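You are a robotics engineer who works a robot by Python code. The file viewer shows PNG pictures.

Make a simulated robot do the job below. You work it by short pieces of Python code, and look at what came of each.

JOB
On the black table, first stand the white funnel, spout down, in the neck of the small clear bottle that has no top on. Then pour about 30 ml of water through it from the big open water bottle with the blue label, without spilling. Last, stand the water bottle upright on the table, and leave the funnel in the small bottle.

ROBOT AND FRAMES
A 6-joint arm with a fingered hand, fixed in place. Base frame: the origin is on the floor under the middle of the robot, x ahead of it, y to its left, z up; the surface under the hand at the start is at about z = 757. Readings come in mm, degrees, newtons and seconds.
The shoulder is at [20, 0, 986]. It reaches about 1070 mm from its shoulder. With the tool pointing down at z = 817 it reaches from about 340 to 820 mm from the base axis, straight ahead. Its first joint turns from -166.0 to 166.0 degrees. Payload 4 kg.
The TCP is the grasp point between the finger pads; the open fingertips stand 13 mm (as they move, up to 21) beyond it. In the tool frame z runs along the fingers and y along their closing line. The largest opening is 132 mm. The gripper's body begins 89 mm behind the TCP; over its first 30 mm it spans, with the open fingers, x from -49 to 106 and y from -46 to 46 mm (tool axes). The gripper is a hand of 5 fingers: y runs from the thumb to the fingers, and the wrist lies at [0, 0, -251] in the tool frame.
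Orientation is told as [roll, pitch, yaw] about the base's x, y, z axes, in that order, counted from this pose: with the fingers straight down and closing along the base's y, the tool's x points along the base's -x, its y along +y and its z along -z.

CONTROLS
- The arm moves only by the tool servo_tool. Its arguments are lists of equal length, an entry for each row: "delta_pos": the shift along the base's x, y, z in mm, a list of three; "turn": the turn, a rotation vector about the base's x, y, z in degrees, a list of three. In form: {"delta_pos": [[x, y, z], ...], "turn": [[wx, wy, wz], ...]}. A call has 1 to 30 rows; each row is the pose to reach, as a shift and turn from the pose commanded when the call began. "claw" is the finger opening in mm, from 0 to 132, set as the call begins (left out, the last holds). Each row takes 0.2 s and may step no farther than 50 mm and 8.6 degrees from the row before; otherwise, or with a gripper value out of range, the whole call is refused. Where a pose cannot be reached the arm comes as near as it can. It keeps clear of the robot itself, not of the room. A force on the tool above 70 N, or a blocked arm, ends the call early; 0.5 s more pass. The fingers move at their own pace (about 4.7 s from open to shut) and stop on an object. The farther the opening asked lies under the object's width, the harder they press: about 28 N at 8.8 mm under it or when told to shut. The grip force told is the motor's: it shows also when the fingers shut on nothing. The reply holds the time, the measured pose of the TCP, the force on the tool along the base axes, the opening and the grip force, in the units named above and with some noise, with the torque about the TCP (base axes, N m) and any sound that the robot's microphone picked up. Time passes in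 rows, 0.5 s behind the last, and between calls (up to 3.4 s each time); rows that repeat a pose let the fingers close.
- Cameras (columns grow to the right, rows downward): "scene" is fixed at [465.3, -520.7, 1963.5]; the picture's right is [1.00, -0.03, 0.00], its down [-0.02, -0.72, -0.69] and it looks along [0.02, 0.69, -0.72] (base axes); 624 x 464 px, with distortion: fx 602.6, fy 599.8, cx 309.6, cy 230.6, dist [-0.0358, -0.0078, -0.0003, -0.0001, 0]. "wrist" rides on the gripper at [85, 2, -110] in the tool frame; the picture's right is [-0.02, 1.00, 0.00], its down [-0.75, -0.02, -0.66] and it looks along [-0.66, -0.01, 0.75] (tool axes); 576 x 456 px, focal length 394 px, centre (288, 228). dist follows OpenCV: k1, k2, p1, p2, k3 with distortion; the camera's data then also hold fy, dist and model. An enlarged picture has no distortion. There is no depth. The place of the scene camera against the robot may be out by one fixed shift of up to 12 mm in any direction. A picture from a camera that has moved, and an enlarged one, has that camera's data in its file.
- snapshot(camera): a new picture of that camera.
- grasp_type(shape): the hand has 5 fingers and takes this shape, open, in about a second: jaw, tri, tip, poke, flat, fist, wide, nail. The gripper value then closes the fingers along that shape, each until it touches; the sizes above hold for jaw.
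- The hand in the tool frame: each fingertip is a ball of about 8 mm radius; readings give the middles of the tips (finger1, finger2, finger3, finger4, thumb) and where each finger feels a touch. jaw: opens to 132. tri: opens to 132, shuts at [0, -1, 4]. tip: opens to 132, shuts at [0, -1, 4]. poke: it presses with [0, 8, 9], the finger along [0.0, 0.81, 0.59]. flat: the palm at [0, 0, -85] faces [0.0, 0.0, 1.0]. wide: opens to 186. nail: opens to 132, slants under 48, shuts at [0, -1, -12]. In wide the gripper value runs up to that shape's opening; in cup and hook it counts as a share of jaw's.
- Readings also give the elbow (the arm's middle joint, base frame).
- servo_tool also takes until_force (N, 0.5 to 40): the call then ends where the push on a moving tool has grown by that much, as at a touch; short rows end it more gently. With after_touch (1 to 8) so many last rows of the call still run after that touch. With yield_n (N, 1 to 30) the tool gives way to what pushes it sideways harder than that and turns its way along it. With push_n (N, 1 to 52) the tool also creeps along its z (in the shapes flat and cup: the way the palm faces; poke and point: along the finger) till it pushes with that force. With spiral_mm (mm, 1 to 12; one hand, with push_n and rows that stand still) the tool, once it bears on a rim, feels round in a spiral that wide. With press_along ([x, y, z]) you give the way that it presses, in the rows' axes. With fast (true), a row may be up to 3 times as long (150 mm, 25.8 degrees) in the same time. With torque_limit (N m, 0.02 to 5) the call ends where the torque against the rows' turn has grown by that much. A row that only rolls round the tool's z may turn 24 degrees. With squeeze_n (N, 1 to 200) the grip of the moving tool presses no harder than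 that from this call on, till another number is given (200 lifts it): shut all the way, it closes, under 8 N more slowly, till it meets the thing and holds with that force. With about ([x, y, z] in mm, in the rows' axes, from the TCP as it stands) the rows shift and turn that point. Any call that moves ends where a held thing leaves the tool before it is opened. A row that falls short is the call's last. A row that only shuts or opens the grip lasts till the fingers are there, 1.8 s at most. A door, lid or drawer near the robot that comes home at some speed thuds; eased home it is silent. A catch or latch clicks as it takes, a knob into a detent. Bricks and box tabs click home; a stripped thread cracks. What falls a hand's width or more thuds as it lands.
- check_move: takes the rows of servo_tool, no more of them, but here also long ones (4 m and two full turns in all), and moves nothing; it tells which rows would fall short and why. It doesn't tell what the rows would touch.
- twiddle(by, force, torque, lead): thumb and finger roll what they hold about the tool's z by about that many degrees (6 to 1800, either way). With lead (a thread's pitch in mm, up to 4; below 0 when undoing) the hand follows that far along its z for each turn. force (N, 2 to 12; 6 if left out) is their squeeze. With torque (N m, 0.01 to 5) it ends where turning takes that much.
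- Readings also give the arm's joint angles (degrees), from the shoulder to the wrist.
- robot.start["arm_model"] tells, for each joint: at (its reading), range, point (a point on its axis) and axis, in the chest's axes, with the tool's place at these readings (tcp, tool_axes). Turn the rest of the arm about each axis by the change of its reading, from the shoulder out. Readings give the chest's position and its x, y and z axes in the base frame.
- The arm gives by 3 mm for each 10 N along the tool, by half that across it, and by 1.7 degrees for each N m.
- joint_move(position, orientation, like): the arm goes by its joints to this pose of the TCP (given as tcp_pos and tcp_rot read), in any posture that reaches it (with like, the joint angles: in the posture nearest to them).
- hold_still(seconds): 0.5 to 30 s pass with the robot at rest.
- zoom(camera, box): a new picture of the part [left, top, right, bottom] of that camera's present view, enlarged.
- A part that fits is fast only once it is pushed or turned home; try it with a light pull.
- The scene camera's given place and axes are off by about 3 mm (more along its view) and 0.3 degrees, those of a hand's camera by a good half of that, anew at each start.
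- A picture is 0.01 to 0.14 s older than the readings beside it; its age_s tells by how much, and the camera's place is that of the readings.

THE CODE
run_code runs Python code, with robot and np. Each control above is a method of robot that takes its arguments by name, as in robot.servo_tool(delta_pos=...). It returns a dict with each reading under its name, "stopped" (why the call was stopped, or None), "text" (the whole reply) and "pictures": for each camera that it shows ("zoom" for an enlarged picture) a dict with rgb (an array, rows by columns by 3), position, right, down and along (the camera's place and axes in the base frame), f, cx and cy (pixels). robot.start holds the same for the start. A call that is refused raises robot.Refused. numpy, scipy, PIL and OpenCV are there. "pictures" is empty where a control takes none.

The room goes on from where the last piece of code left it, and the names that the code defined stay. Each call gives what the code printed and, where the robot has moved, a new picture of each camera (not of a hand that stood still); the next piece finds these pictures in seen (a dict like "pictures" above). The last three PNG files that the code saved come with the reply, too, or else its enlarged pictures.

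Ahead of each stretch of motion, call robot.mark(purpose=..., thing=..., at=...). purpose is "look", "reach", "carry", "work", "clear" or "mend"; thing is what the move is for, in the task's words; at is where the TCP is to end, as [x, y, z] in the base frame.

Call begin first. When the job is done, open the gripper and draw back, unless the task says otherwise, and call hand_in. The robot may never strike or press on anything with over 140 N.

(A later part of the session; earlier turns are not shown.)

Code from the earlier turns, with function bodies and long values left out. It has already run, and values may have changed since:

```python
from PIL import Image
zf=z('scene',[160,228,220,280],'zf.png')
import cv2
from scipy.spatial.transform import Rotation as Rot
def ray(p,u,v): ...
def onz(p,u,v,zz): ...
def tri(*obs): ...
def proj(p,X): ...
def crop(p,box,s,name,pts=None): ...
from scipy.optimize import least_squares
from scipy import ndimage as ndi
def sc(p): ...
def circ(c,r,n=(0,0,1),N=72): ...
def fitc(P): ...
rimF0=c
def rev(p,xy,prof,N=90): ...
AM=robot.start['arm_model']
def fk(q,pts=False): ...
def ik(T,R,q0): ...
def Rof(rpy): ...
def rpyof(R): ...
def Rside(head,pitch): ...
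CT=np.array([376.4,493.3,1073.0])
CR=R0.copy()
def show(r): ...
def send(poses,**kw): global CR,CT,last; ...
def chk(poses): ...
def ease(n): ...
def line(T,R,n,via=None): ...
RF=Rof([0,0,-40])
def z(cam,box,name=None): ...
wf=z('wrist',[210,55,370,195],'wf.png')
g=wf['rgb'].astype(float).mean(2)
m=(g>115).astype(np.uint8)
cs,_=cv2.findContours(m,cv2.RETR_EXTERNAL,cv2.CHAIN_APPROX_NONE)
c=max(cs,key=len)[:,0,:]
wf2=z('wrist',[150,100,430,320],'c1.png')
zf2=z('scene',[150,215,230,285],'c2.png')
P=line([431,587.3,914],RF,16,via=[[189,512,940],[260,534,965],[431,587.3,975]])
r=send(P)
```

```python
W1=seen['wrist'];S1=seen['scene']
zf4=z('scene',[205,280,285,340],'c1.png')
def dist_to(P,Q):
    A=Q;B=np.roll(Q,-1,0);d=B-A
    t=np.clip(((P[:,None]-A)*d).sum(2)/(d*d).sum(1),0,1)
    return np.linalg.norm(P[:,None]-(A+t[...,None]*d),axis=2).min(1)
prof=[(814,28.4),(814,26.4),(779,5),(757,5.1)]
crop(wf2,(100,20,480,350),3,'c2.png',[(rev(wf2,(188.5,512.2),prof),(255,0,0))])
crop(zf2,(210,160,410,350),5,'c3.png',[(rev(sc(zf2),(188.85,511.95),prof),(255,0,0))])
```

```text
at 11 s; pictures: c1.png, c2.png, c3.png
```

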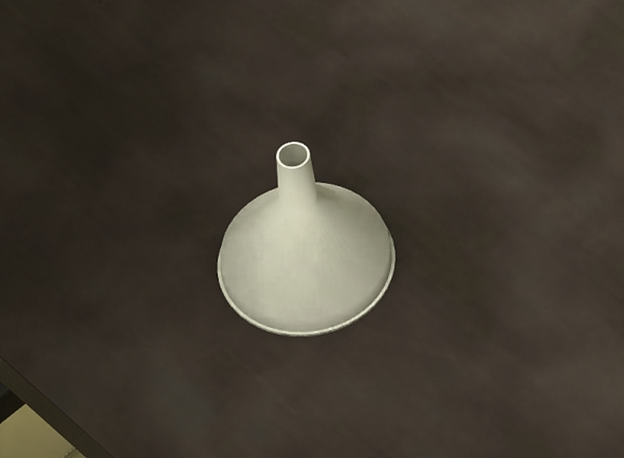

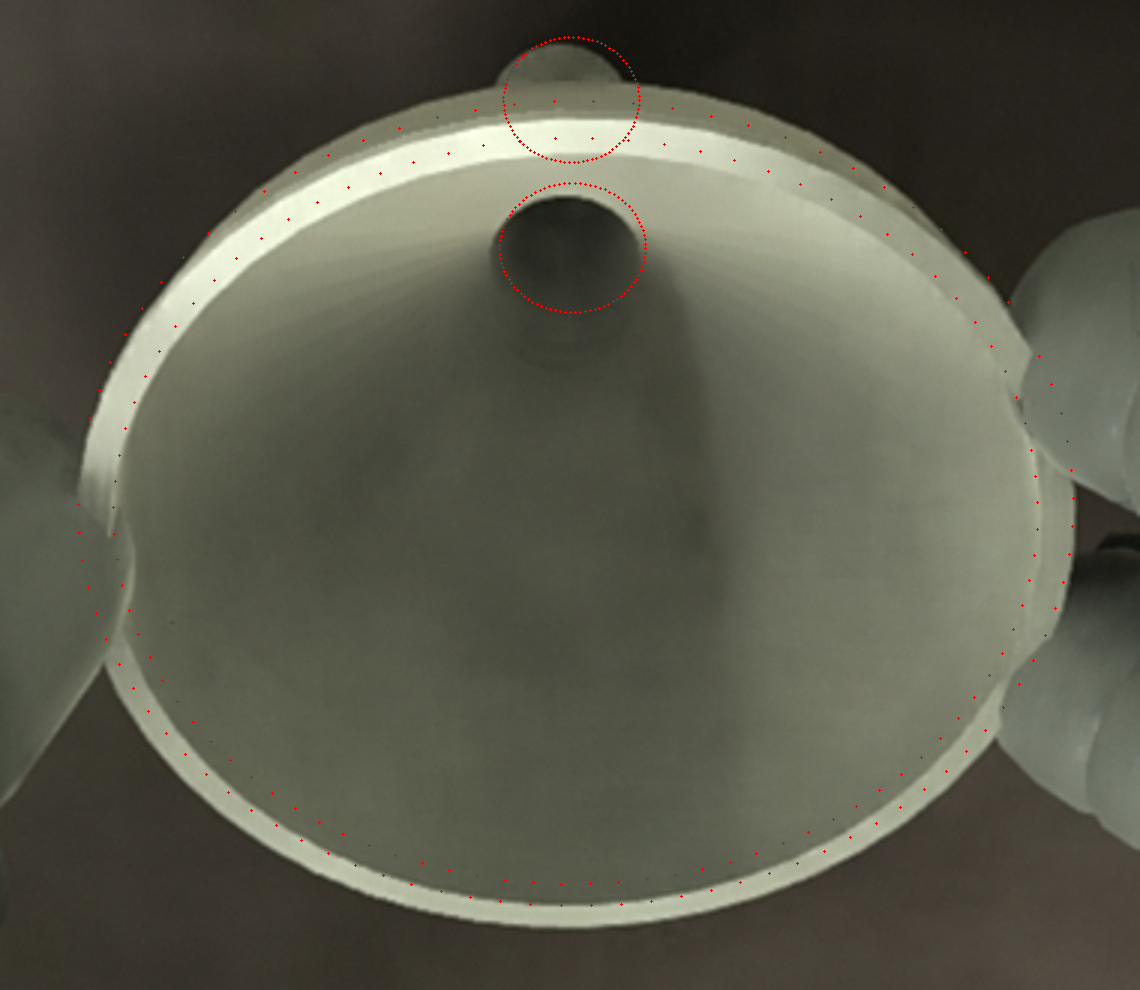

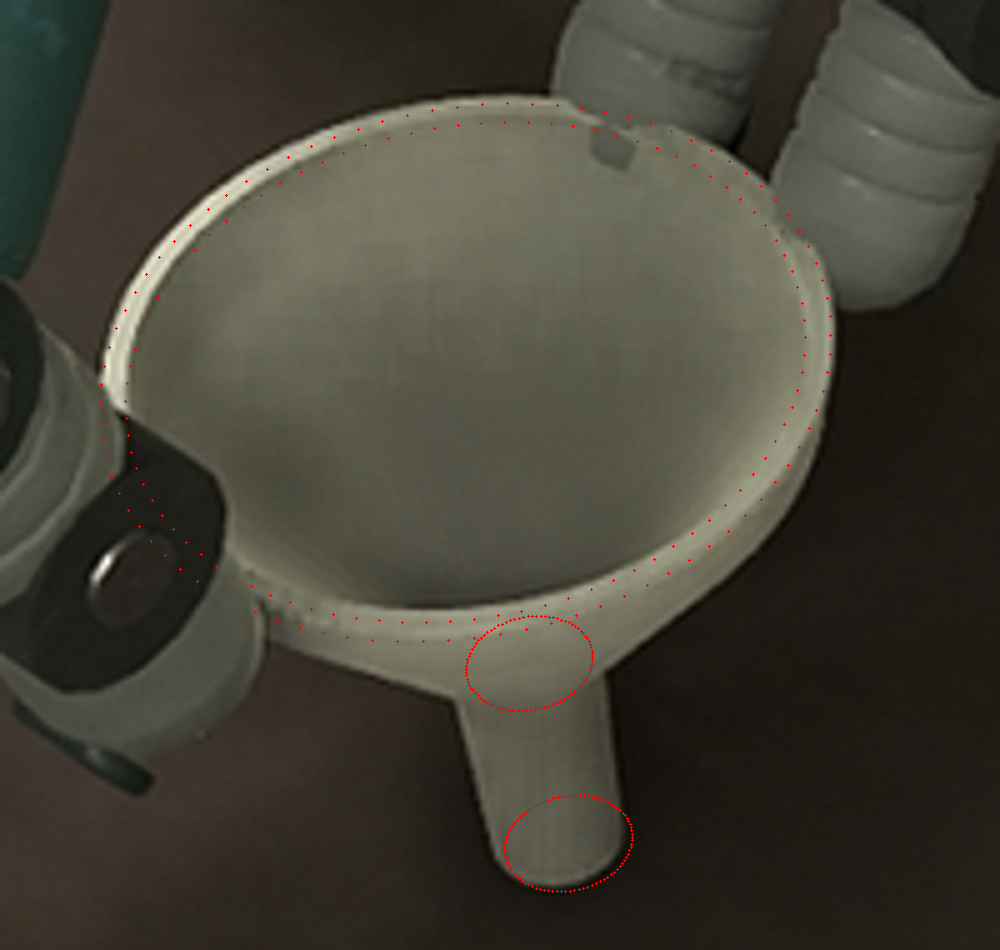

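```python
g=zf4['rgb'].astype(float).mean(2)
m=(g>110).astype(np.uint8);m[:, :150]=0
cs,_=cv2.findContours(m,cv2.RETR_EXTERNAL,cv2.CHAIN_APPROX_NONE);c=max(cs,key=len)[:,0,:]
cc=c[c[:,1]>255]
print(fitc(np.array([onz(sc(zf4),u,v,757.5) for u,v in cc])))
cc=c[c[:,1]<154]
print(fitc(np.array([onz(sc(zf4),u,v,814) for u,v in cc])))
print('edge',onz(sc(zf4),0,358,757),onz(sc(zf4),115,457,757))
robot.mark(purpose='mend',thing='white funnel',at=[330,318,806])
r=robot.grasp_type(shape='tip');show(r)
```

```text
(array([333.97, 348.48]), np.float64(28.251239406254292), np.float64(0.12190173180651707))
(array([334.22, 348.38]), np.float64(5.1868551649001695), np.float64(0.08997740252685735))
edge [238.99 314.56 757.  ] [278.04 276.41 757.  ]
clock: 11.8
tcp_pos: [257.5, 531.6, 935.5]
tcp_rot: [-0.1, 0.0, -39.7]
wrist_force: [0.2, 0.0, 0.4]
torque: [-0.02, -0.01, -0.01]
grip_width: 131.9
grasp_force: 0.0
shape: tip
fingertips: [[35.1, 102.5, -11.5], [12.3, 68.8, 7.3], [-12.4, 69.8, 7.8], [-35.1, 103.1, -11.9], [-0.2, -70.4, 5.8]]
joint angles: [-66.0, 30.6, 0.0, 94.0, -0.1, 55.5, 15.8]
elbow: [127.7, 242.0, 1357.4]
chest position: [0.2, 0.1, 985.9]
chest axes: [[1.0, 0.0, 0.0], [0.0, 1.0, 0.0], [0.0, 0.0, 1.0]]
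at 12 s; pictures: scene, wrist
```

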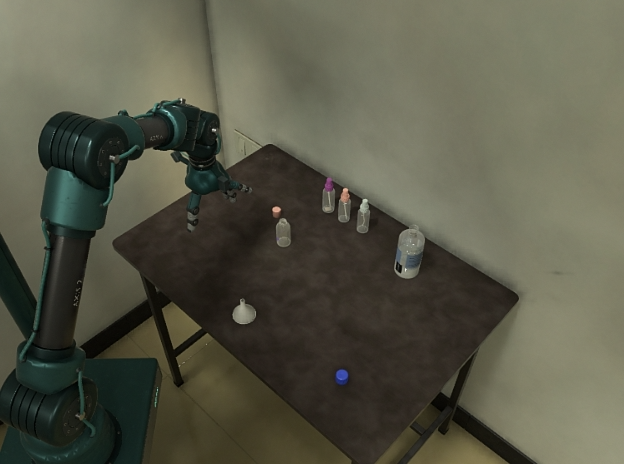

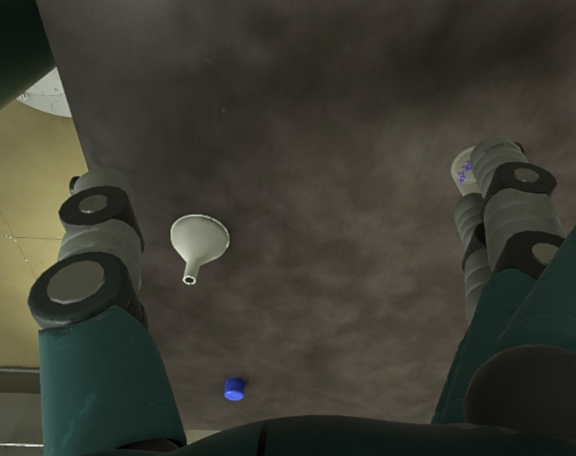

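```python
wf4=z('wrist',[152,205,248,295],'c1.png')
print(tri((wf4,*proj(wf4,[334.1,348.4,814])[0]),(sc(zf4),293.5,154.5)))
crop(wf4,(120,30,460,420),3,'c2.png',[(rev(wf4,(334.1,348.4),[(757,28.3),(765,26.5),(791,6.2),(814,5.2)]),(255,0,0))])
LIM=np.array(AM['range'])
def ikall(T,R,tries=12):
    out=[];rng=np.random.default_rng(0)
    for k in range(tries):
        q0=np.array([-np.degrees(np.arctan2(T[1],T[0]-20)),50,0,100,rng.uniform(-80,80),rng.uniform(-100,100),rng.uniform(-170,170)])
        q,e=ik(np.array(T,float),R,q0);q=(q+180)%360-180
        if e<1 and np.all(q>=LIM[:,0]-1e-6) and np.all(q<=LIM[:,1]+1e-6) and not any(np.abs(q-o).max()<2 for o in out): out.append(q)
    return [o.round(0) for o in out]
for head in (-30,0,20,48,75,95,120):
    for pit in (0,15,30,45):
        print(head,pit,ikall([334,348,803],Rside(head,pit),4))
```

```text
(array([334.33, 348.44, 814.  ]), [0.21, 0.21])
-30 0 []
-30 15 []
-30 30 []
-30 45 []
0 0 []
0 15 [array([ -92.,   63.,    0.,  140.,   76.,   -4., -157.])]
0 30 [array([ -86.,   50.,    0.,  141.,   61.,   -9., -172.])]
0 45 [array([-78.,  39.,   0., 139.,  44.,  -7., 170.])]
20 0 []
20 15 []
20 30 []
20 45 []
48 0 []
48 15 []
48 30 []
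48 45 []
75 0 []
75 15 []
75 30 []
75 45 []
95 0 []
95 15 [array([ -4.,  64.,   0., 141., -76.,  -5., -24.])]
95 30 [array([-10.,  51.,   0., 142., -61., -10.,  -8.])]
95 45 [array([-18.,  39.,   0., 139., -44.,  -8.,  10.])]
120 0 []
120 15 [array([ -7.,  62.,   0., 120., -73.,  21.,  -8.])]
120 30 [array([-11.,  51.,   0., 124., -60.,  19.,  -5.])]
120 45 [array([-18.,  42.,   0., 126., -46.,  17.,   0.])]
at 12 s; pictures: c1.png, c2.png
```

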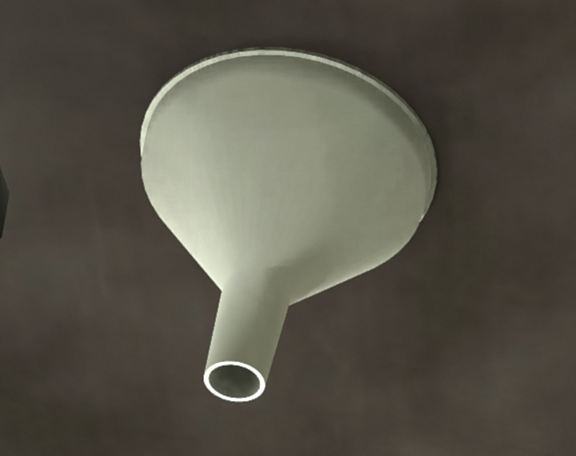

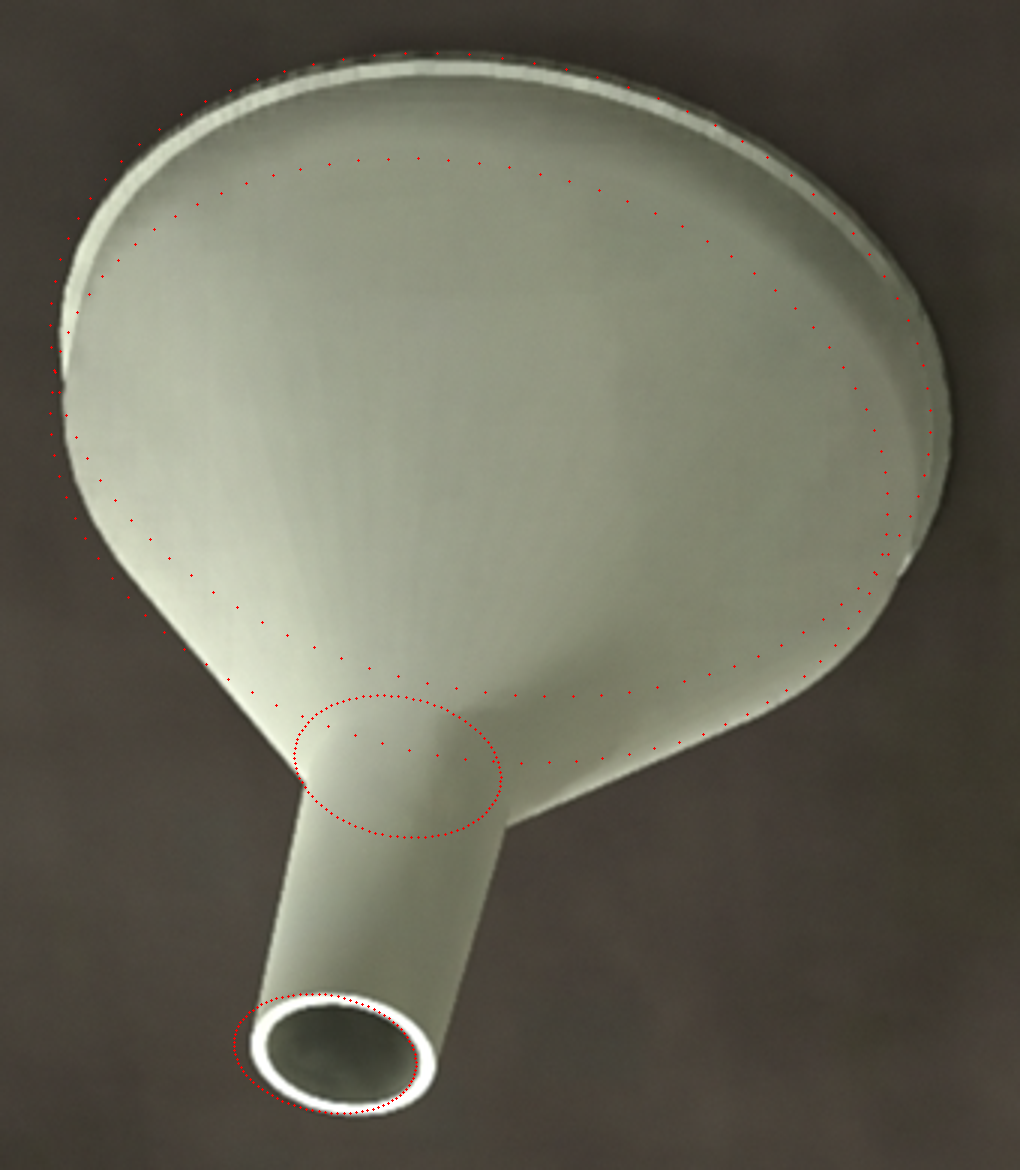

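```python
RG=Rside(129,90)
F=np.array([334.3,348.6])
yt=RG[:,1]
G=np.r_[F-3.3*yt[:2],806.5]
print(ikall([470,350,805],Rside(129,15)))
robot.mark(purpose='mend',thing='white funnel',at=G.tolist())
r=send(line([G[0],G[1],848],RG,20,via=[[G[0],G[1],920]]),claw=0,squeeze_n=10);show(r)
```

```text
[]
clock: 16.3
tcp_pos: [330.8, 348.3, 848.5]
tcp_rot: [0.1, 0.3, -51.1]
wrist_force: [-0.3, 0.9, 0.5]
torque: [0.02, 0.03, 0.03]
grip_width: 25.1
grasp_force: 0.1
shape: tip
fingertips: [[35.1, 102.5, -11.5], [11.8, 14.3, 5.7], [-11.8, 15.9, 4.5], [-35.1, 103.1, -11.9], [0.3, -30.2, 4.3]]
joint angles: [-48.0, 26.1, 0.0, 120.6, -0.3, 33.4, 9.2]
elbow: [176.4, 175.1, 1375.7]
joints allow a turn about the tool's z of: [160.0, -180.0]
chest position: [0.2, 0.1, 985.9]
chest axes: [[1.0, 0.0, 0.0], [0.0, 1.0, 0.0], [0.0, 0.0, 1.0]]
at 17 s; pictures: scene, wrist
```

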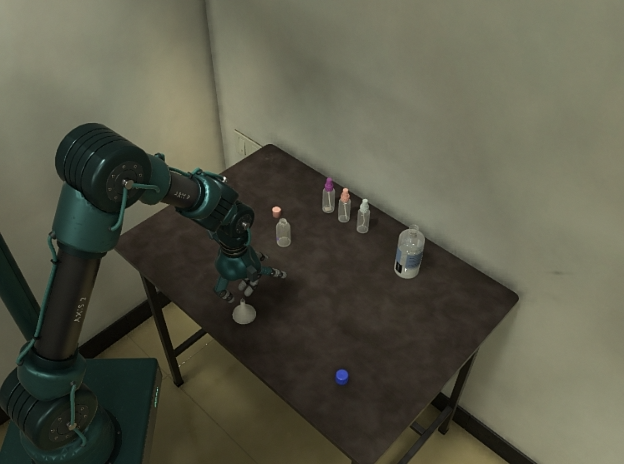

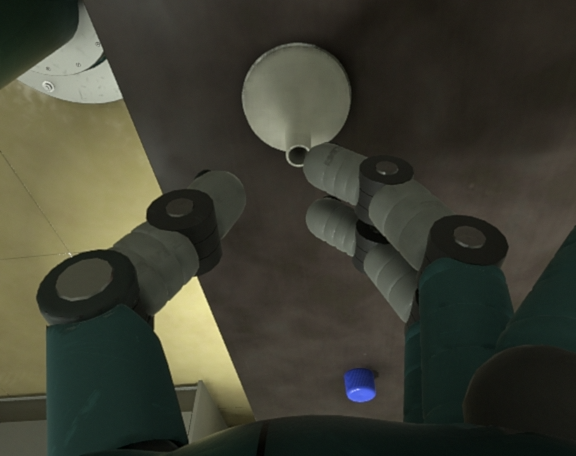

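```python
r=robot.snapshot(camera='wrist');print(r['text'])
for T in ([470,350,805],[440,330,805],[520,330,805]):
  for head in (90,100,110,120,129,-30,-40,-51,-60,-70,-80):
    pit=15 if head>0 else 28
    R=Rside(head,pit)
    if head<0: R=R@Rot.from_euler('z',-15,degrees=True).as_matrix()
    q,e=ik(np.array(T,float),R,[-20,60,0,100,-70,20,0] if head>0 else [-60,60,0,100,70,20,165])
    print(T,head,q.round(0),round(e,1))
```

```text
taken
[470, 350, 805] 90 [ -3.  62.   0. 119. -75.  -3.  -0.] 0.0
[470, 350, 805] 100 [ -3.  63.   0. 110. -76.   8.   5.] 0.0
[470, 350, 805] 110 [ -4.  65.   0. 100. -79.  19.  10.] 0.0
[470, 350, 805] 120 [ -6.  69.   0.  89. -84.  28.  18.] 0.0
[470, 350, 805] 129 [ -7.  73.   0.  77. -93.  35.  27.] 0.0
[470, 350, 805] -30 [-69.  56.   0. 108.  65.  15. 155.] 0.0
[470, 350, 805] -40 [-68.  58.   0.  99.  69.  26. 152.] 0.0
[470, 350, 805] -51 [-67.  63.   0.  88.  75.  36. 147.] 0.0
[470, 350, 805] -60 [-66.  67.   0.  77.  84.  44. 140.] 0.0
[470, 350, 805] -70 [-63.  75.   0.  57. 102.  49. 123.] 0.0
[470, 350, 805] -80 [-60.  85.   0.  28. 124.  45.  99.] 16.1
[440, 330, 805] 90 [ -1.  61.   0. 126. -75.  -3.  -7.] 0.0
[440, 330, 805] 100 [ -1.  62.   0. 117. -75.   9.  -2.] 0.0
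[440, 330, 805] 110 [ -2.  63.   0. 108. -77.  19.   4.] 0.0
[440, 330, 805] 120 [ -4.  66.   0.  98. -81.  29.  10.] 0.0
[440, 330, 805] 129 [ -6.  69.   0.  88. -88.  36.  18.] 0.0
[440, 330, 805] -30 [-71.  54.   0. 115.  64.  15. 160.] 0.0
[440, 330, 805] -40 [-70.  56.   0. 107.  67.  26. 159.] 0.0
[440, 330, 805] -51 [-69.  60.   0.  97.  72.  36. 155.] 0.0
[440, 330, 805] -60 [-67.  63.   0.  88.  78.  44. 150.] 0.0
[440, 330, 805] -70 [-65.  68.   0.  75.  90.  51. 140.] 0.0
[440, 330, 805] -80 [-62.  78.   0.  52. 114.  53. 116.] 0.0
[520, 330, 805] 90 [ -1.  63.   0. 110. -75.   1.   7.] 0.0
[520, 330, 805] 100 [ -1.  65.   0. 100. -78.  12.  12.] 0.0
[520, 330, 805] 110 [ -2.  68.   0.  89. -83.  22.  19.] 0.0
[520, 330, 805] 120 [ -3.  73.   0.  74. -91.  30.  29.] 0.0
[520, 330, 805] 129 [  -5.   81.    0.   54. -104.   34.   45.] 0.0
[520, 330, 805] -30 [-63.  56.   0. 106.  64.  11. 151.] 0.0
[520, 330, 805] -40 [-63.  59.   0.  97.  68.  22. 149.] 0.0
[520, 330, 805] -51 [-62.  63.   0.  85.  75.  33. 144.] 0.0
[520, 330, 805] -60 [-61.  68.   0.  73.  84.  40. 136.] 0.0
[520, 330, 805] -70 [-59.  78.   0.  49. 103.  45. 116.] 0.0
[520, 330, 805] -80 [-56.  85.   0.  29. 119.  44. 100.] 22.7
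at 17 s; pictures: none, as the robot has not moved
```

```python
r=robot.hold_still(seconds=0.5);show(r)
for T in ([415,315,805],[425,320,805],[440,330,805]):
  for head in (120,124,128):
    q,e=ik(np.array(T,float),Rside(head,16),[-20,60,0,100,-70,20,0])
    T2=np.array(T,float)+45*np.array([np.cos(np.radians(head)),np.sin(np.radians(head)),0]);T2[2]=783
    q2,e=ik(T2,Rside(head-180,27)@Rot.from_euler('z',-15,degrees=True).as_matrix(),[-60,60,0,100,70,20,165])
    print(T,head,q.round(0),q2.round(0))
```

```text
clock: 17.5
tcp_pos: [330.8, 348.3, 848.6]
tcp_rot: [0.0, 0.3, -51.0]
wrist_force: [-0.6, 0.5, 0.7]
mean force: [-0.11, -0.26, -0.21]
torque: [0.04, 0.0, 0.02]
grip_width: 0.0
grasp_force: 0.0
shape: tip
fingertips: [[35.1, 102.5, -11.5], [11.9, 3.9, 6.0], [-11.8, 3.9, 5.8], [-35.1, 103.1, -11.9], [-0.6, -13.0, 5.0]]
joint angles: [-48.0, 26.1, 0.0, 120.6, -0.3, 33.3, 9.2]
elbow: [176.4, 175.1, 1375.7]
chest position: [0.2, 0.1, 985.9]
chest axes: [[1.0, 0.0, 0.0], [0.0, 1.0, 0.0], [0.0, 0.0, 1.0]]
[415, 315, 805] 120 [ -3.  64.   0. 105. -78.  29.   4.] [-72.  66.   0.  86.  79.  48. 153.]
[415, 315, 805] 124 [ -3.  65.   0. 102. -80.  33.   6.] [-73.  64.   0.  91.  75.  45. 156.]
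[415, 315, 805] 128 [ -4.  66.   0.  98. -82.  36.   9.] [-74.  62.   0.  96.  72.  41. 159.]
[425, 320, 805] 120 [ -3.  64.   0. 103. -79.  29.   6.] [-72.  67.   0.  84.  81.  48. 150.]
[425, 320, 805] 124 [ -4.  65.   0.  99. -81.  33.   9.] [-73.  65.   0.  89.  77.  44. 154.]
[425, 320, 805] 128 [ -5.  67.   0.  95. -84.  36.  12.] [-74.  63.   0.  94.  74.  41. 157.]
[440, 330, 805] 120 [ -4.  65.   0.  99. -80.  29.  10.] [-71.  69.   0.  78.  84.  47. 145.]
[440, 330, 805] 124 [ -5.  67.   0.  94. -83.  32.  13.] [-72.  67.   0.  84.  80.  44. 149.]
[440, 330, 805] 128 [ -6.  68.   0.  90. -86.  36.  16.] [-73.  65.   0.  89.  76.  41. 153.]
at 17 s; pictures: scene, wrist
```

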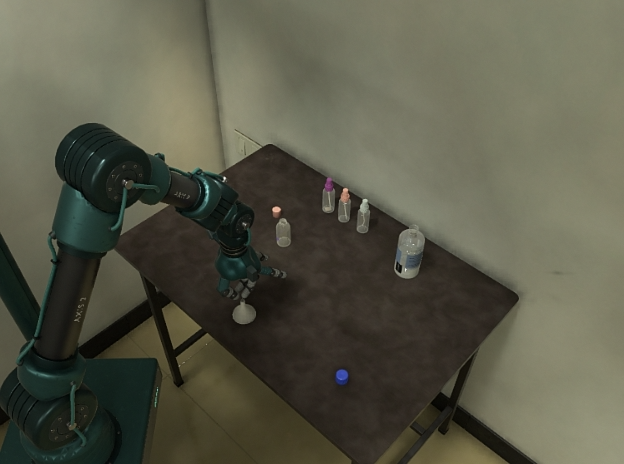

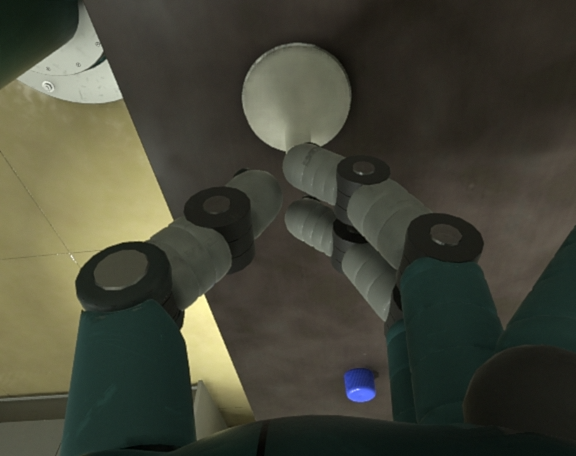

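```python
r=robot.hold_still(seconds=0.8);print(r['fingertips'],r['grasp_force'],r['grip_width'])
w5=z('wrist',[200,30,400,260],'c1.png')
g=w5['rgb'].astype(float).mean(2)
m=(g>120).astype(np.uint8)
cs,_=cv2.findContours(m,cv2.RETR_EXTERNAL,cv2.CHAIN_APPROX_NONE);c=max(cs,key=len)[:,0,:]
cc=c[c[:,1]<150]
print(fitc(np.array([onz(w5,u,v,758) for u,v in cc])))
```

```text
[[34.6, 94.1, -5.8], [11.8, 3.9, 4.5], [-12.2, 3.3, 5.0], [-34.7, 93.2, -4.9], [0.7, -8.2, 2.2]] 3.4 0.0
(array([316.3 , 351.22]), np.float64(12.066746636439428), np.float64(3.9781365312633086))
at 18 s; pictures: scene, wrist, c1.png
```

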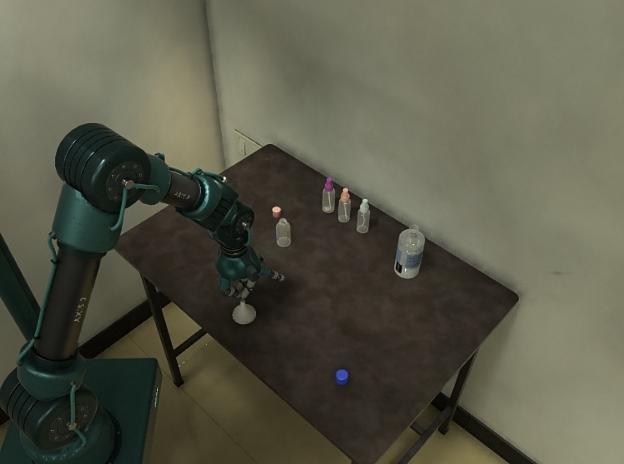

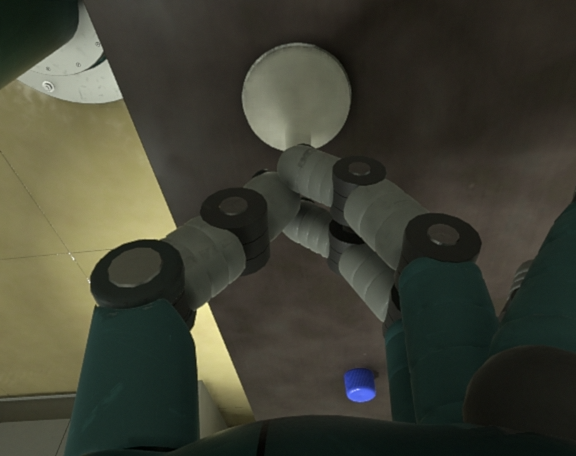

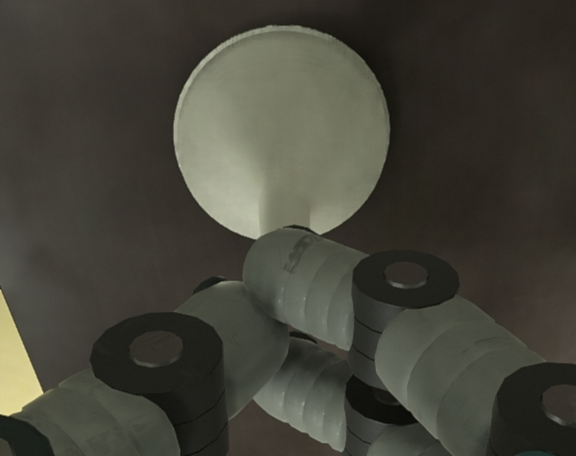

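```python
m=(g>75).astype(np.uint8);m[200:]=0
cs,_=cv2.findContours(m,cv2.RETR_EXTERNAL,cv2.CHAIN_APPROX_NONE);c=max(cs,key=len)[:,0,:]
cc=c[c[:,1]<150]
Fw=fitc(np.array([onz(w5,u,v,758) for u,v in cc]));print(Fw)
assert np.linalg.norm(Fw[0]-F)<2.5
F=(F+Fw[0])/2
G=np.r_[F-3.8*yt[:2],805.5]
print(G,CT,last['tcp_pos'])
```

```text
(array([334.41, 349.66]), np.float64(28.31863897178928), np.float64(0.09741805514376897))
[331.4  346.74 805.5 ] [331.74 346.52 848.  ] [330.8, 348.3, 848.5]
at 18 s; pictures: none, as the robot has not moved
```

```python
G=np.array([CT[0]+0.3,CT[1]-0.5,805.3])
P=line(G,RG,10)
r=send(P,claw=16);print(r['tcp_pos'],r['tcp_rot'],r['fingertips'],r['grip_width'])
Rm=Rof(r['tcp_rot']);print('spout in tool',Rm.T@(np.array([334.4,349.4,801])-r['tcp_pos']))
w6=z('wrist',[200,70,400,260],'c1.png')
```

```text
[331.6, 345.3, 804.6] [0.0, 0.3, -51.0] [[34.9, 100.3, -10.3], [12.0, 16.6, 4.8], [-11.8, 15.7, 4.5], [-35.2, 99.5, -10.0], [-0.2, -18.5, 3.1]] 14.9
spout in tool [1.41 4.76 3.61]
at 21 s; pictures: scene, wrist, c1.png
```

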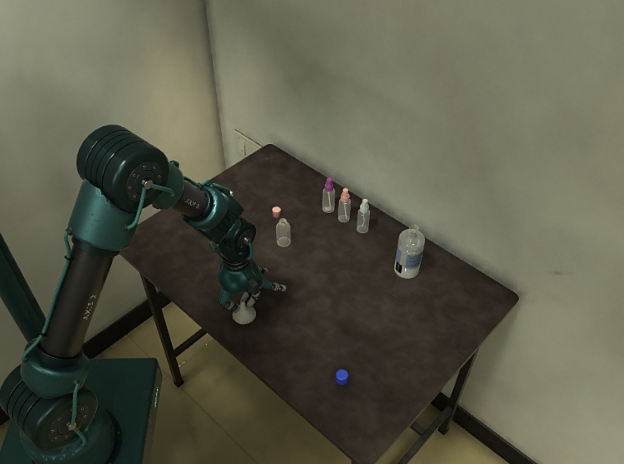

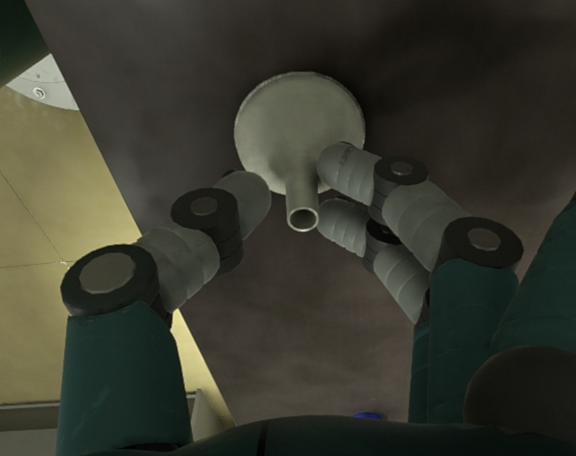

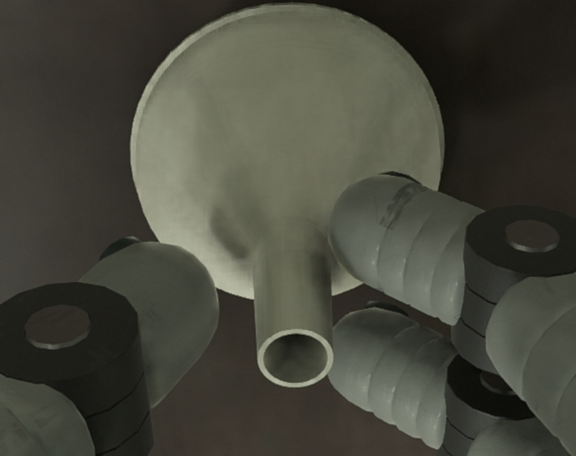

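```python
r=send([(CT,CR)]*3,claw=2.5,squeeze_n=4);show(r)
w7=z('wrist',[200,70,400,260],'c1.png');z7=z('scene',[205,265,285,340],'c2.png')
```

```text
clock: 22.1
tcp_pos: [331.6, 345.3, 804.9]
tcp_rot: [0.0, 0.3, -51.0]
wrist_force: [-0.2, 0.4, -0.3]
mean force: [0.02, -0.01, 0.48]
torque: [0.01, -0.03, 0.01]
grip_width: 0.0
grasp_force: 3.6
shape: tip
fingertips: [[34.4, 90.9, -3.3], [11.7, 7.1, 5.5], [-12.0, 7.7, 6.0], [-35.0, 90.4, -2.6], [0.5, -11.0, 2.9]]
touch: [-, [4.5, 5.4, 5.8], [-5.9, 5.4, 5.6], -, [-0.1, -3.1, 4.5]]
joint angles: [-47.8, 30.6, 0.0, 122.2, -0.3, 27.1, 9.0]
elbow: [198.1, 196.8, 1356.2]
joints allow a turn about the tool's z of: [160.0, -180.0]
chest position: [0.2, 0.1, 985.9]
chest axes: [[1.0, 0.0, 0.0], [0.0, 1.0, 0.0], [0.0, 0.0, 1.0]]
at 22 s; pictures: scene, wrist, c1.png, c2.png
```

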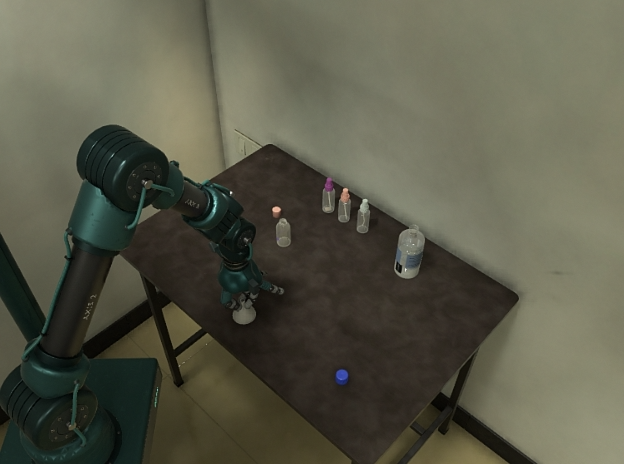

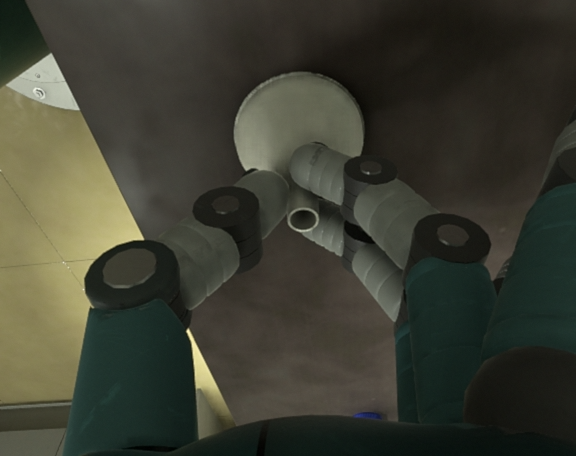

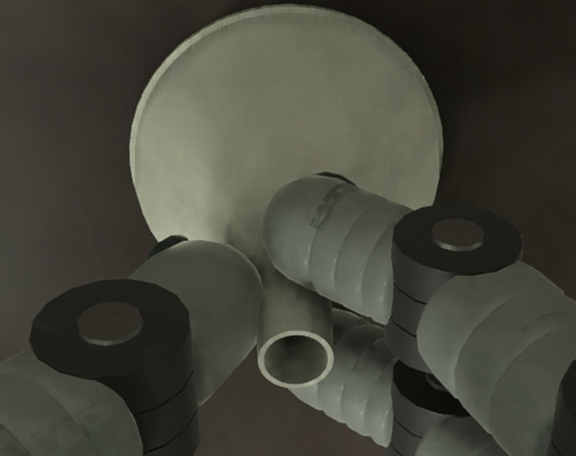

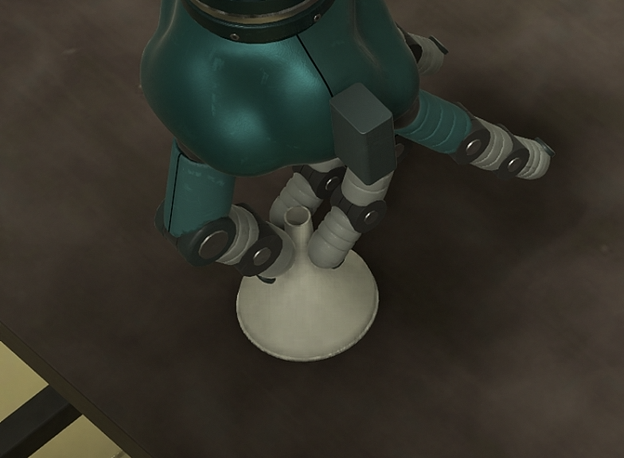

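```python
RL=Rside(122,16)@Rot.from_euler('z',-6,degrees=True).as_matrix()
rimT=circ([0.5,4.3,47.8],28.3)
P=line([422,320,803],RL,15)
Q=[]
for i,(t,R) in enumerate(P):
    low=(rimT@R.T)[:,2].min()
    t=t.copy();t[2]=757+min(3*(i+1),6.0)-low
    Q.append((t,R))
    print(t,(t+R@[-35,90,-3])[2]-8-757,(t+R@[-72,-12,-100])[2]-757)
print(chk(Q))
```

```text
[333.18 345.69 808.24] 45.837898716391805 150.03001198385164
[336.41 344.76 812.42] 48.86915637973084 150.65051750484474
[341.39 343.32 814.03] 48.69866341011664 146.36560558446308
[347.82 341.46 815.72] 48.088664716509584 139.78787928588463
[355.36 339.28 817.12] 46.81825409249177 130.61786754122625
[363.7  336.86 817.94] 44.73372015055918 118.78146775250889
[372.53 334.31 817.96] 41.7854177034277 104.5115468070004
[381.51 331.71 817.06] 38.0462461653359 88.36445168307023
[390.33 329.16 815.31] 33.709098626341074 71.17316451116608
[398.68 326.75 812.89] 29.06497885502131 53.95280387660682
[406.22 324.56 810.08] 24.468097733561194 37.78572772119321
[412.64 322.71 807.25] 20.297206432839175 23.71784182224451
[417.63 321.26 804.8 ] 16.92237656079658 12.692767403115113
[420.85 320.33 803.09] 14.683136126677141 5.537393671720679
[422.   320.   802.47] 13.877977857443398 2.9940774282828215
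every row is in reach
fingertips at the last pose, as now bent (base frame): [[490.0, 375.0, 846.0], [422.0, 332.0, 813.0], [428.0, 328.0, 790.0], [507.0, 362.0, 779.0], [411.0, 317.0, 801.0]]
at 22 s; pictures: scene, wrist
```

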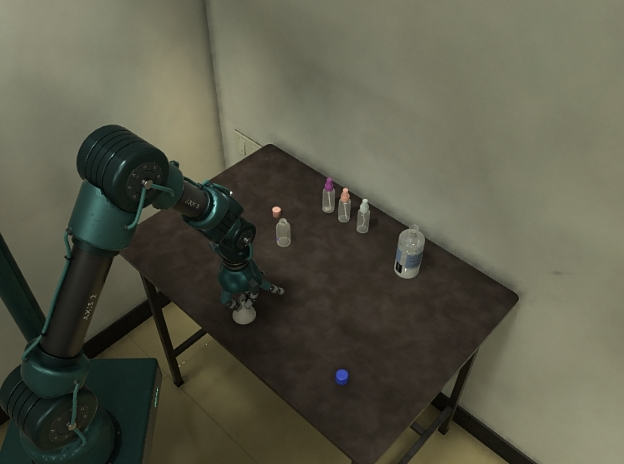

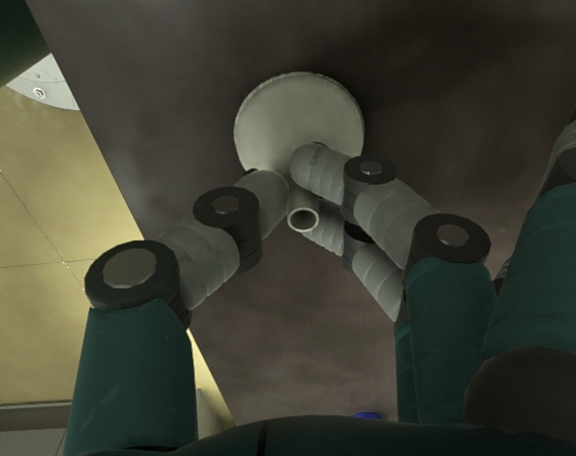

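```python
RL=Rside(122,17.5)@Rot.from_euler('z',-4,degrees=True).as_matrix()
P=line([422,320,803],RL,15)
Q=[]
for i,(t,R) in enumerate(P):
    low=(rimT@R.T)[:,2].min()
    t=t.copy();t[2]=757+min(3*(i+1),7.5)-low
    Q.append((t,R))
robot.mark(purpose='mend',thing='white funnel',at=Q[-1][0].tolist())
r=send(Q);show(r)
w8=z('wrist',[200,40,400,260],'c1.png');z8=z('scene',[235,270,335,360],'c2.png')
```

```text
clock: 25.6
tcp_pos: [421.0, 321.3, 805.7]
tcp_rot: [12.5, 72.1, -45.1]
wrist_force: [0.3, -0.5, 0.2]
torque: [0.0, 0.0, -0.02]
grip_width: 0.0
grasp_force: 4.0
shape: tip
fingertips: [[35.3, 89.3, -1.5], [12.5, 4.2, 4.5], [-12.0, 7.7, 6.0], [-35.5, 88.9, -2.0], [0.4, -10.0, 2.7]]
touch: [-, [4.7, 5.9, 5.6], [-5.5, 5.8, 5.6], -, [-0.9, -2.6, 4.4]]
joint angles: [-3.8, 63.4, 0.0, 102.4, -77.8, 30.5, 2.4]
elbow: [445.7, 28.8, 1154.3]
joints allow a turn about the tool's z of: [170.0, -170.0]
chest position: [0.2, 0.1, 985.9]
chest axes: [[1.0, 0.0, 0.0], [0.0, 1.0, 0.0], [0.0, 0.0, 1.0]]
at 26 s; pictures: scene, wrist, c1.png, c2.png
```

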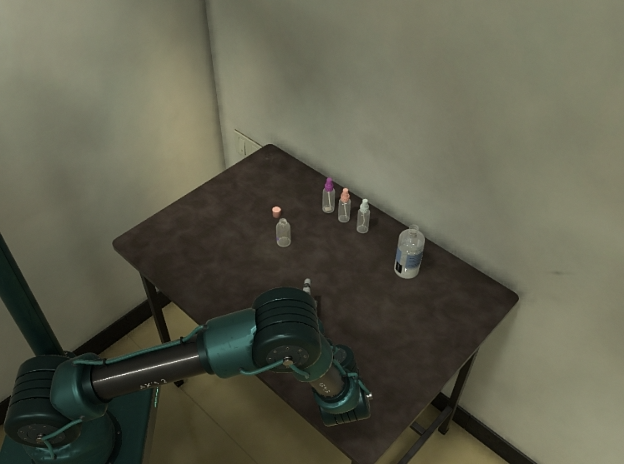

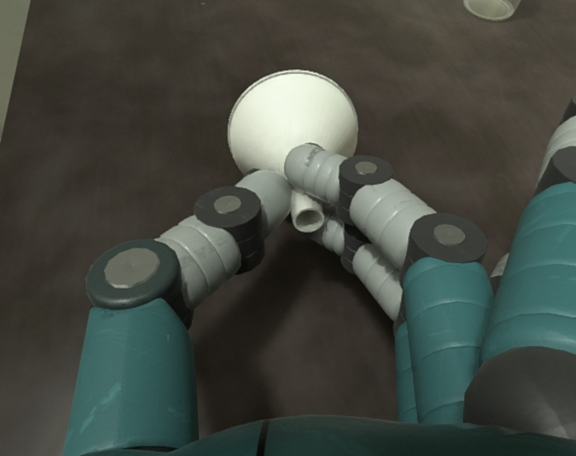

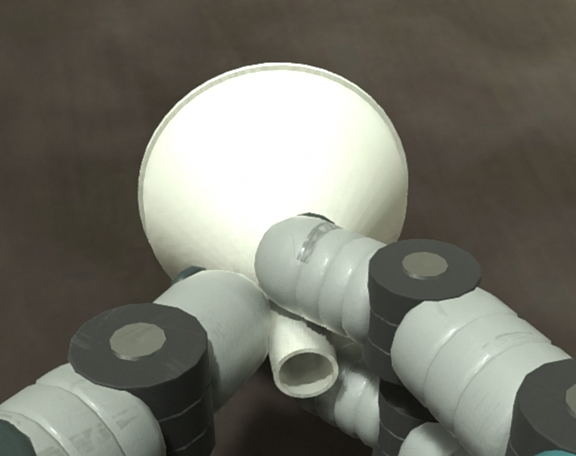

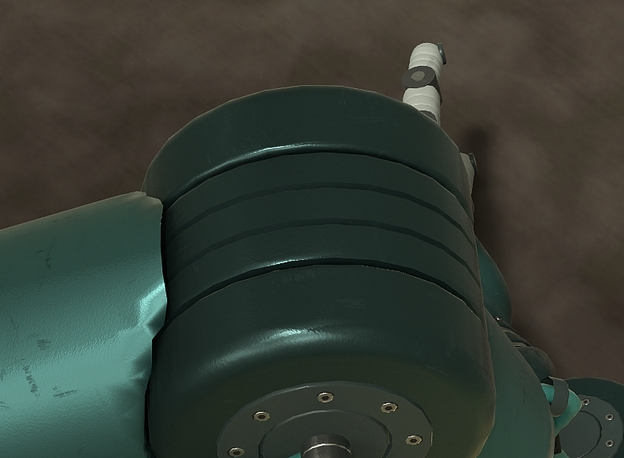

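```python
r=send(line(CT+[0,0,-4.5],CR,2));print(r['tcp_pos'],r['wrist_force'])
r=send([(CT,CR)]*3,claw=30);show(r)
```

```text
[421.5, 321.6, 801.8] [-0.4, 0.2, -0.6]
clock: 27.9
tcp_pos: [421.5, 321.5, 801.6]
tcp_rot: [12.5, 72.1, -45.1]
wrist_force: [0.0, 0.1, -0.6]
mean force: [0.02, -0.07, -0.02]
torque: [0.0, 0.03, 0.03]
grip_width: 30.3
grasp_force: 0.0
shape: tip
fingertips: [[35.9, 101.7, -10.2], [12.1, 23.8, 6.3], [-12.3, 24.7, 5.9], [-34.9, 101.0, -9.5], [-0.2, -25.3, 3.7]]
joint angles: [-3.8, 63.8, 0.0, 102.3, -77.7, 30.5, 2.1]
elbow: [447.6, 30.5, 1148.7]
joints allow a turn about the tool's z of: [170.0, -170.0]
chest position: [0.2, 0.1, 985.9]
chest axes: [[1.0, 0.0, 0.0], [0.0, 1.0, 0.0], [0.0, 0.0, 1.0]]
at 28 s; pictures: scene, wrist
```

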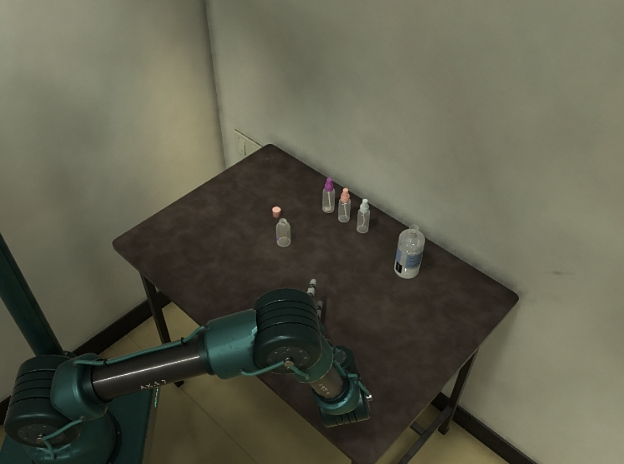

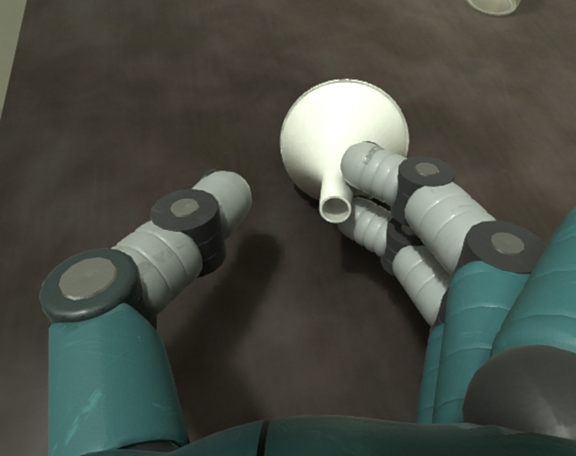

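```python
def hd(a): return np.array([np.cos(np.radians(a)),np.sin(np.radians(a)),0])
robot.mark(purpose='mend',thing='white funnel',at=(CT-40*hd(124)).tolist())
r=send(line(CT-40*hd(124)+[0,0,1],Rside(122,34),9));show(r)
```

```text
clock: 30.3
tcp_pos: [442.8, 287.6, 801.0]
tcp_rot: [-0.2, 56.1, -58.3]
wrist_force: [-0.6, 0.1, -0.2]
torque: [-0.02, 0.01, -0.01]
grip_width: 29.7
grasp_force: 0.0
shape: tip
fingertips: [[34.9, 103.3, -13.0], [12.8, 23.8, 5.5], [-12.0, 23.2, 6.3], [-35.3, 102.6, -13.0], [-0.2, -25.3, 3.7]]
joint angles: [-3.8, 54.0, 0.0, 105.2, -62.2, 34.3, 3.4]
elbow: [411.0, 23.5, 1220.5]
joints allow a turn about the tool's z of: [160.0, -170.0]
chest position: [0.2, 0.1, 985.9]
chest axes: [[1.0, 0.0, 0.0], [0.0, 1.0, 0.0], [0.0, 0.0, 1.0]]
at 30 s; pictures: scene, wrist
```

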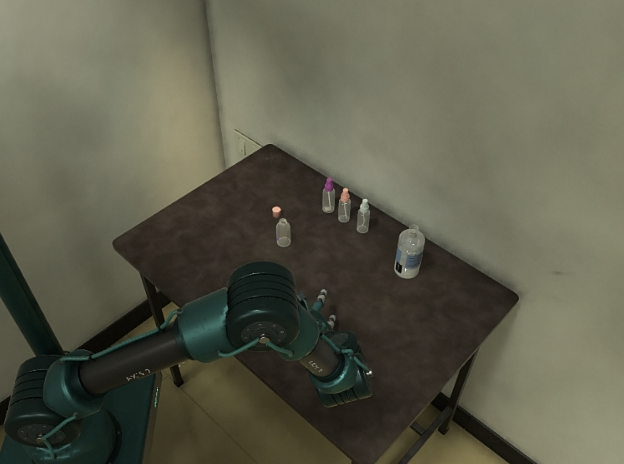

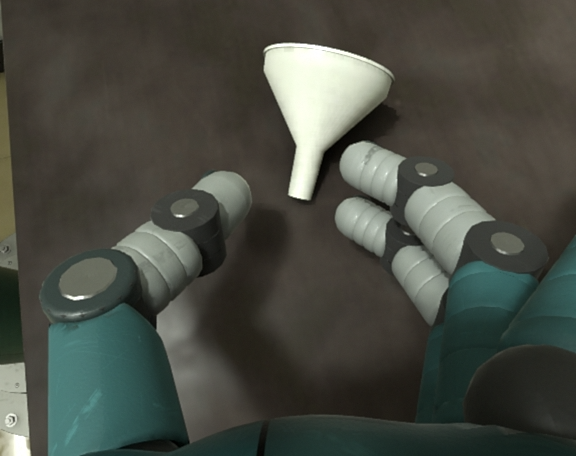

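```python
w9=z('wrist',[230,25,430,215],'c1.png')
FP=[(0,28.3),(1.3,28.3),(1.31,26.9),(7.5,26.7),(35,6.1),(57,5.15)]
def sdist(p,E,c,a,prof):
    C=[proj(p,circ(c+h*a,r,a,N=48)).astype(np.float32) for h,r in prof]
    D=[]
    for A,B in zip(C,C[1:]):
        H=cv2.convexHull(np.vstack([A,B]))
        D.append([-cv2.pointPolygonTest(H,(float(u),float(v)),True) for u,v in E])
    return np.min(D,0)
def axis(head,el): return np.cos(np.radians(el))*hd(head)+np.array([0,0,np.sin(np.radians(el))])
def edges(p,thr,seed,step=4):
    g=p['rgb'].astype(float).mean(2);lab,_=ndi.label(g>thr);m=(lab==lab[seed[1],seed[0]]).astype(np.uint8)
    cs,_=cv2.findContours(m,cv2.RETR_EXTERNAL,cv2.CHAIN_APPROX_NONE);return max(cs,key=len)[::step,0,:].astype(float)
E=edges(w9,150,(280,150))
def f(x):
    prof=[(0,28.3),(1.3,28.3),(1.31,x[5]),(x[6],x[7]),(x[8],x[9]),(57,x[10])]
    return sdist(w9,E,x[:3],axis(x[3],x[4]),prof)+0.5
def lsq(f,x0,h=0.05,**kw):
    def J(x):
        return np.stack([(f(x+h*e)-f(x-h*e))/(2*h) for e in np.eye(len(x))],1)
    return least_squares(f,np.array(x0,float),jac=J,loss='soft_l1',**kw)
c0=onz(w9,285,100,786)
s=lsq(f,[*c0,-68,-24,26.9,7.5,26.7,35,6.1,5.15]);print(s.x,np.std(s.fun))
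```

```text
[422.64 354.24 784.03 -70.75 -21.36  27.03   5.37  25.4   34.79   5.6
   4.88] 2.9578608886909312
at 30 s; pictures: c1.png
```

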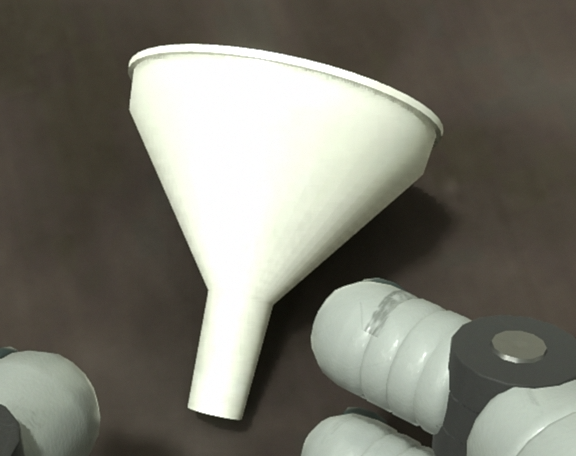

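```python
E=edges(w9,105,(280,150))
def f(x):
    prof=[(0,28.3),(1.3,28.3),(1.31,x[5]),(x[6],x[7]),(x[8],x[9]),(57,x[10])]
    return sdist(w9,E,x[:3],axis(x[3],x[4]),prof)+0.2
s=lsq(f,[*s.x[:5],26.9,7.5,26.7,35,6.1,5.15]);print(s.x,np.std(s.fun))
x=s.x;FP=[(0,28.3),(1.3,28.3),(1.31,x[5]),(x[6],x[7]),(x[8],x[9]),(57,x[10])]
fc=x[:3];fa=axis(x[3],x[4]);print('tip',fc+57*fa,'cone half angle',np.degrees(np.arctan2(x[7]-x[9],x[8]-x[6])))
def Rtop(head,pitch): return Rside(head,pitch)@Rot.from_euler('z',-90,degrees=True).as_matrix()
for pit in (30,40,50,60): print(pit,Rtop(x[3],pit)[:,1],ik(fc+[0,0,12],Rtop(x[3],pit),[-60,50,0,100,50,40,90]))
```

```text
[424.11 353.9  786.16 -72.14 -23.04  25.63   4.84  27.53  34.88   5.87
   5.07] 1.7258081221950285
tip [440.19 303.98 763.85] cone half angle 35.78429097405793
30 [ 0.15 -0.48  0.87] (array([-66.33,  71.09,   0.  ,  67.29,  95.65,  54.77,  59.21]), np.float64(1.7188167461880278e-10))
40 [ 0.2  -0.61  0.77] (array([-64.52,  61.2 ,   0.  ,  80.74,  72.79,  56.61,  79.1 ]), np.float64(3.964532156879582e-13))
50 [ 0.23 -0.73  0.64] (array([-61.33,  53.36,   0.  ,  89.68,  53.41,  54.49,  93.42]), np.float64(2.2436177949437464e-13))
60 [ 0.27 -0.82  0.5 ] (array([-57.22,  47.22,   0.  ,  96.23,  37.32,  50.4 , 103.01]), np.float64(3.72660392968785e-13))
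at 30 s; pictures: none, as the robot has not moved
```

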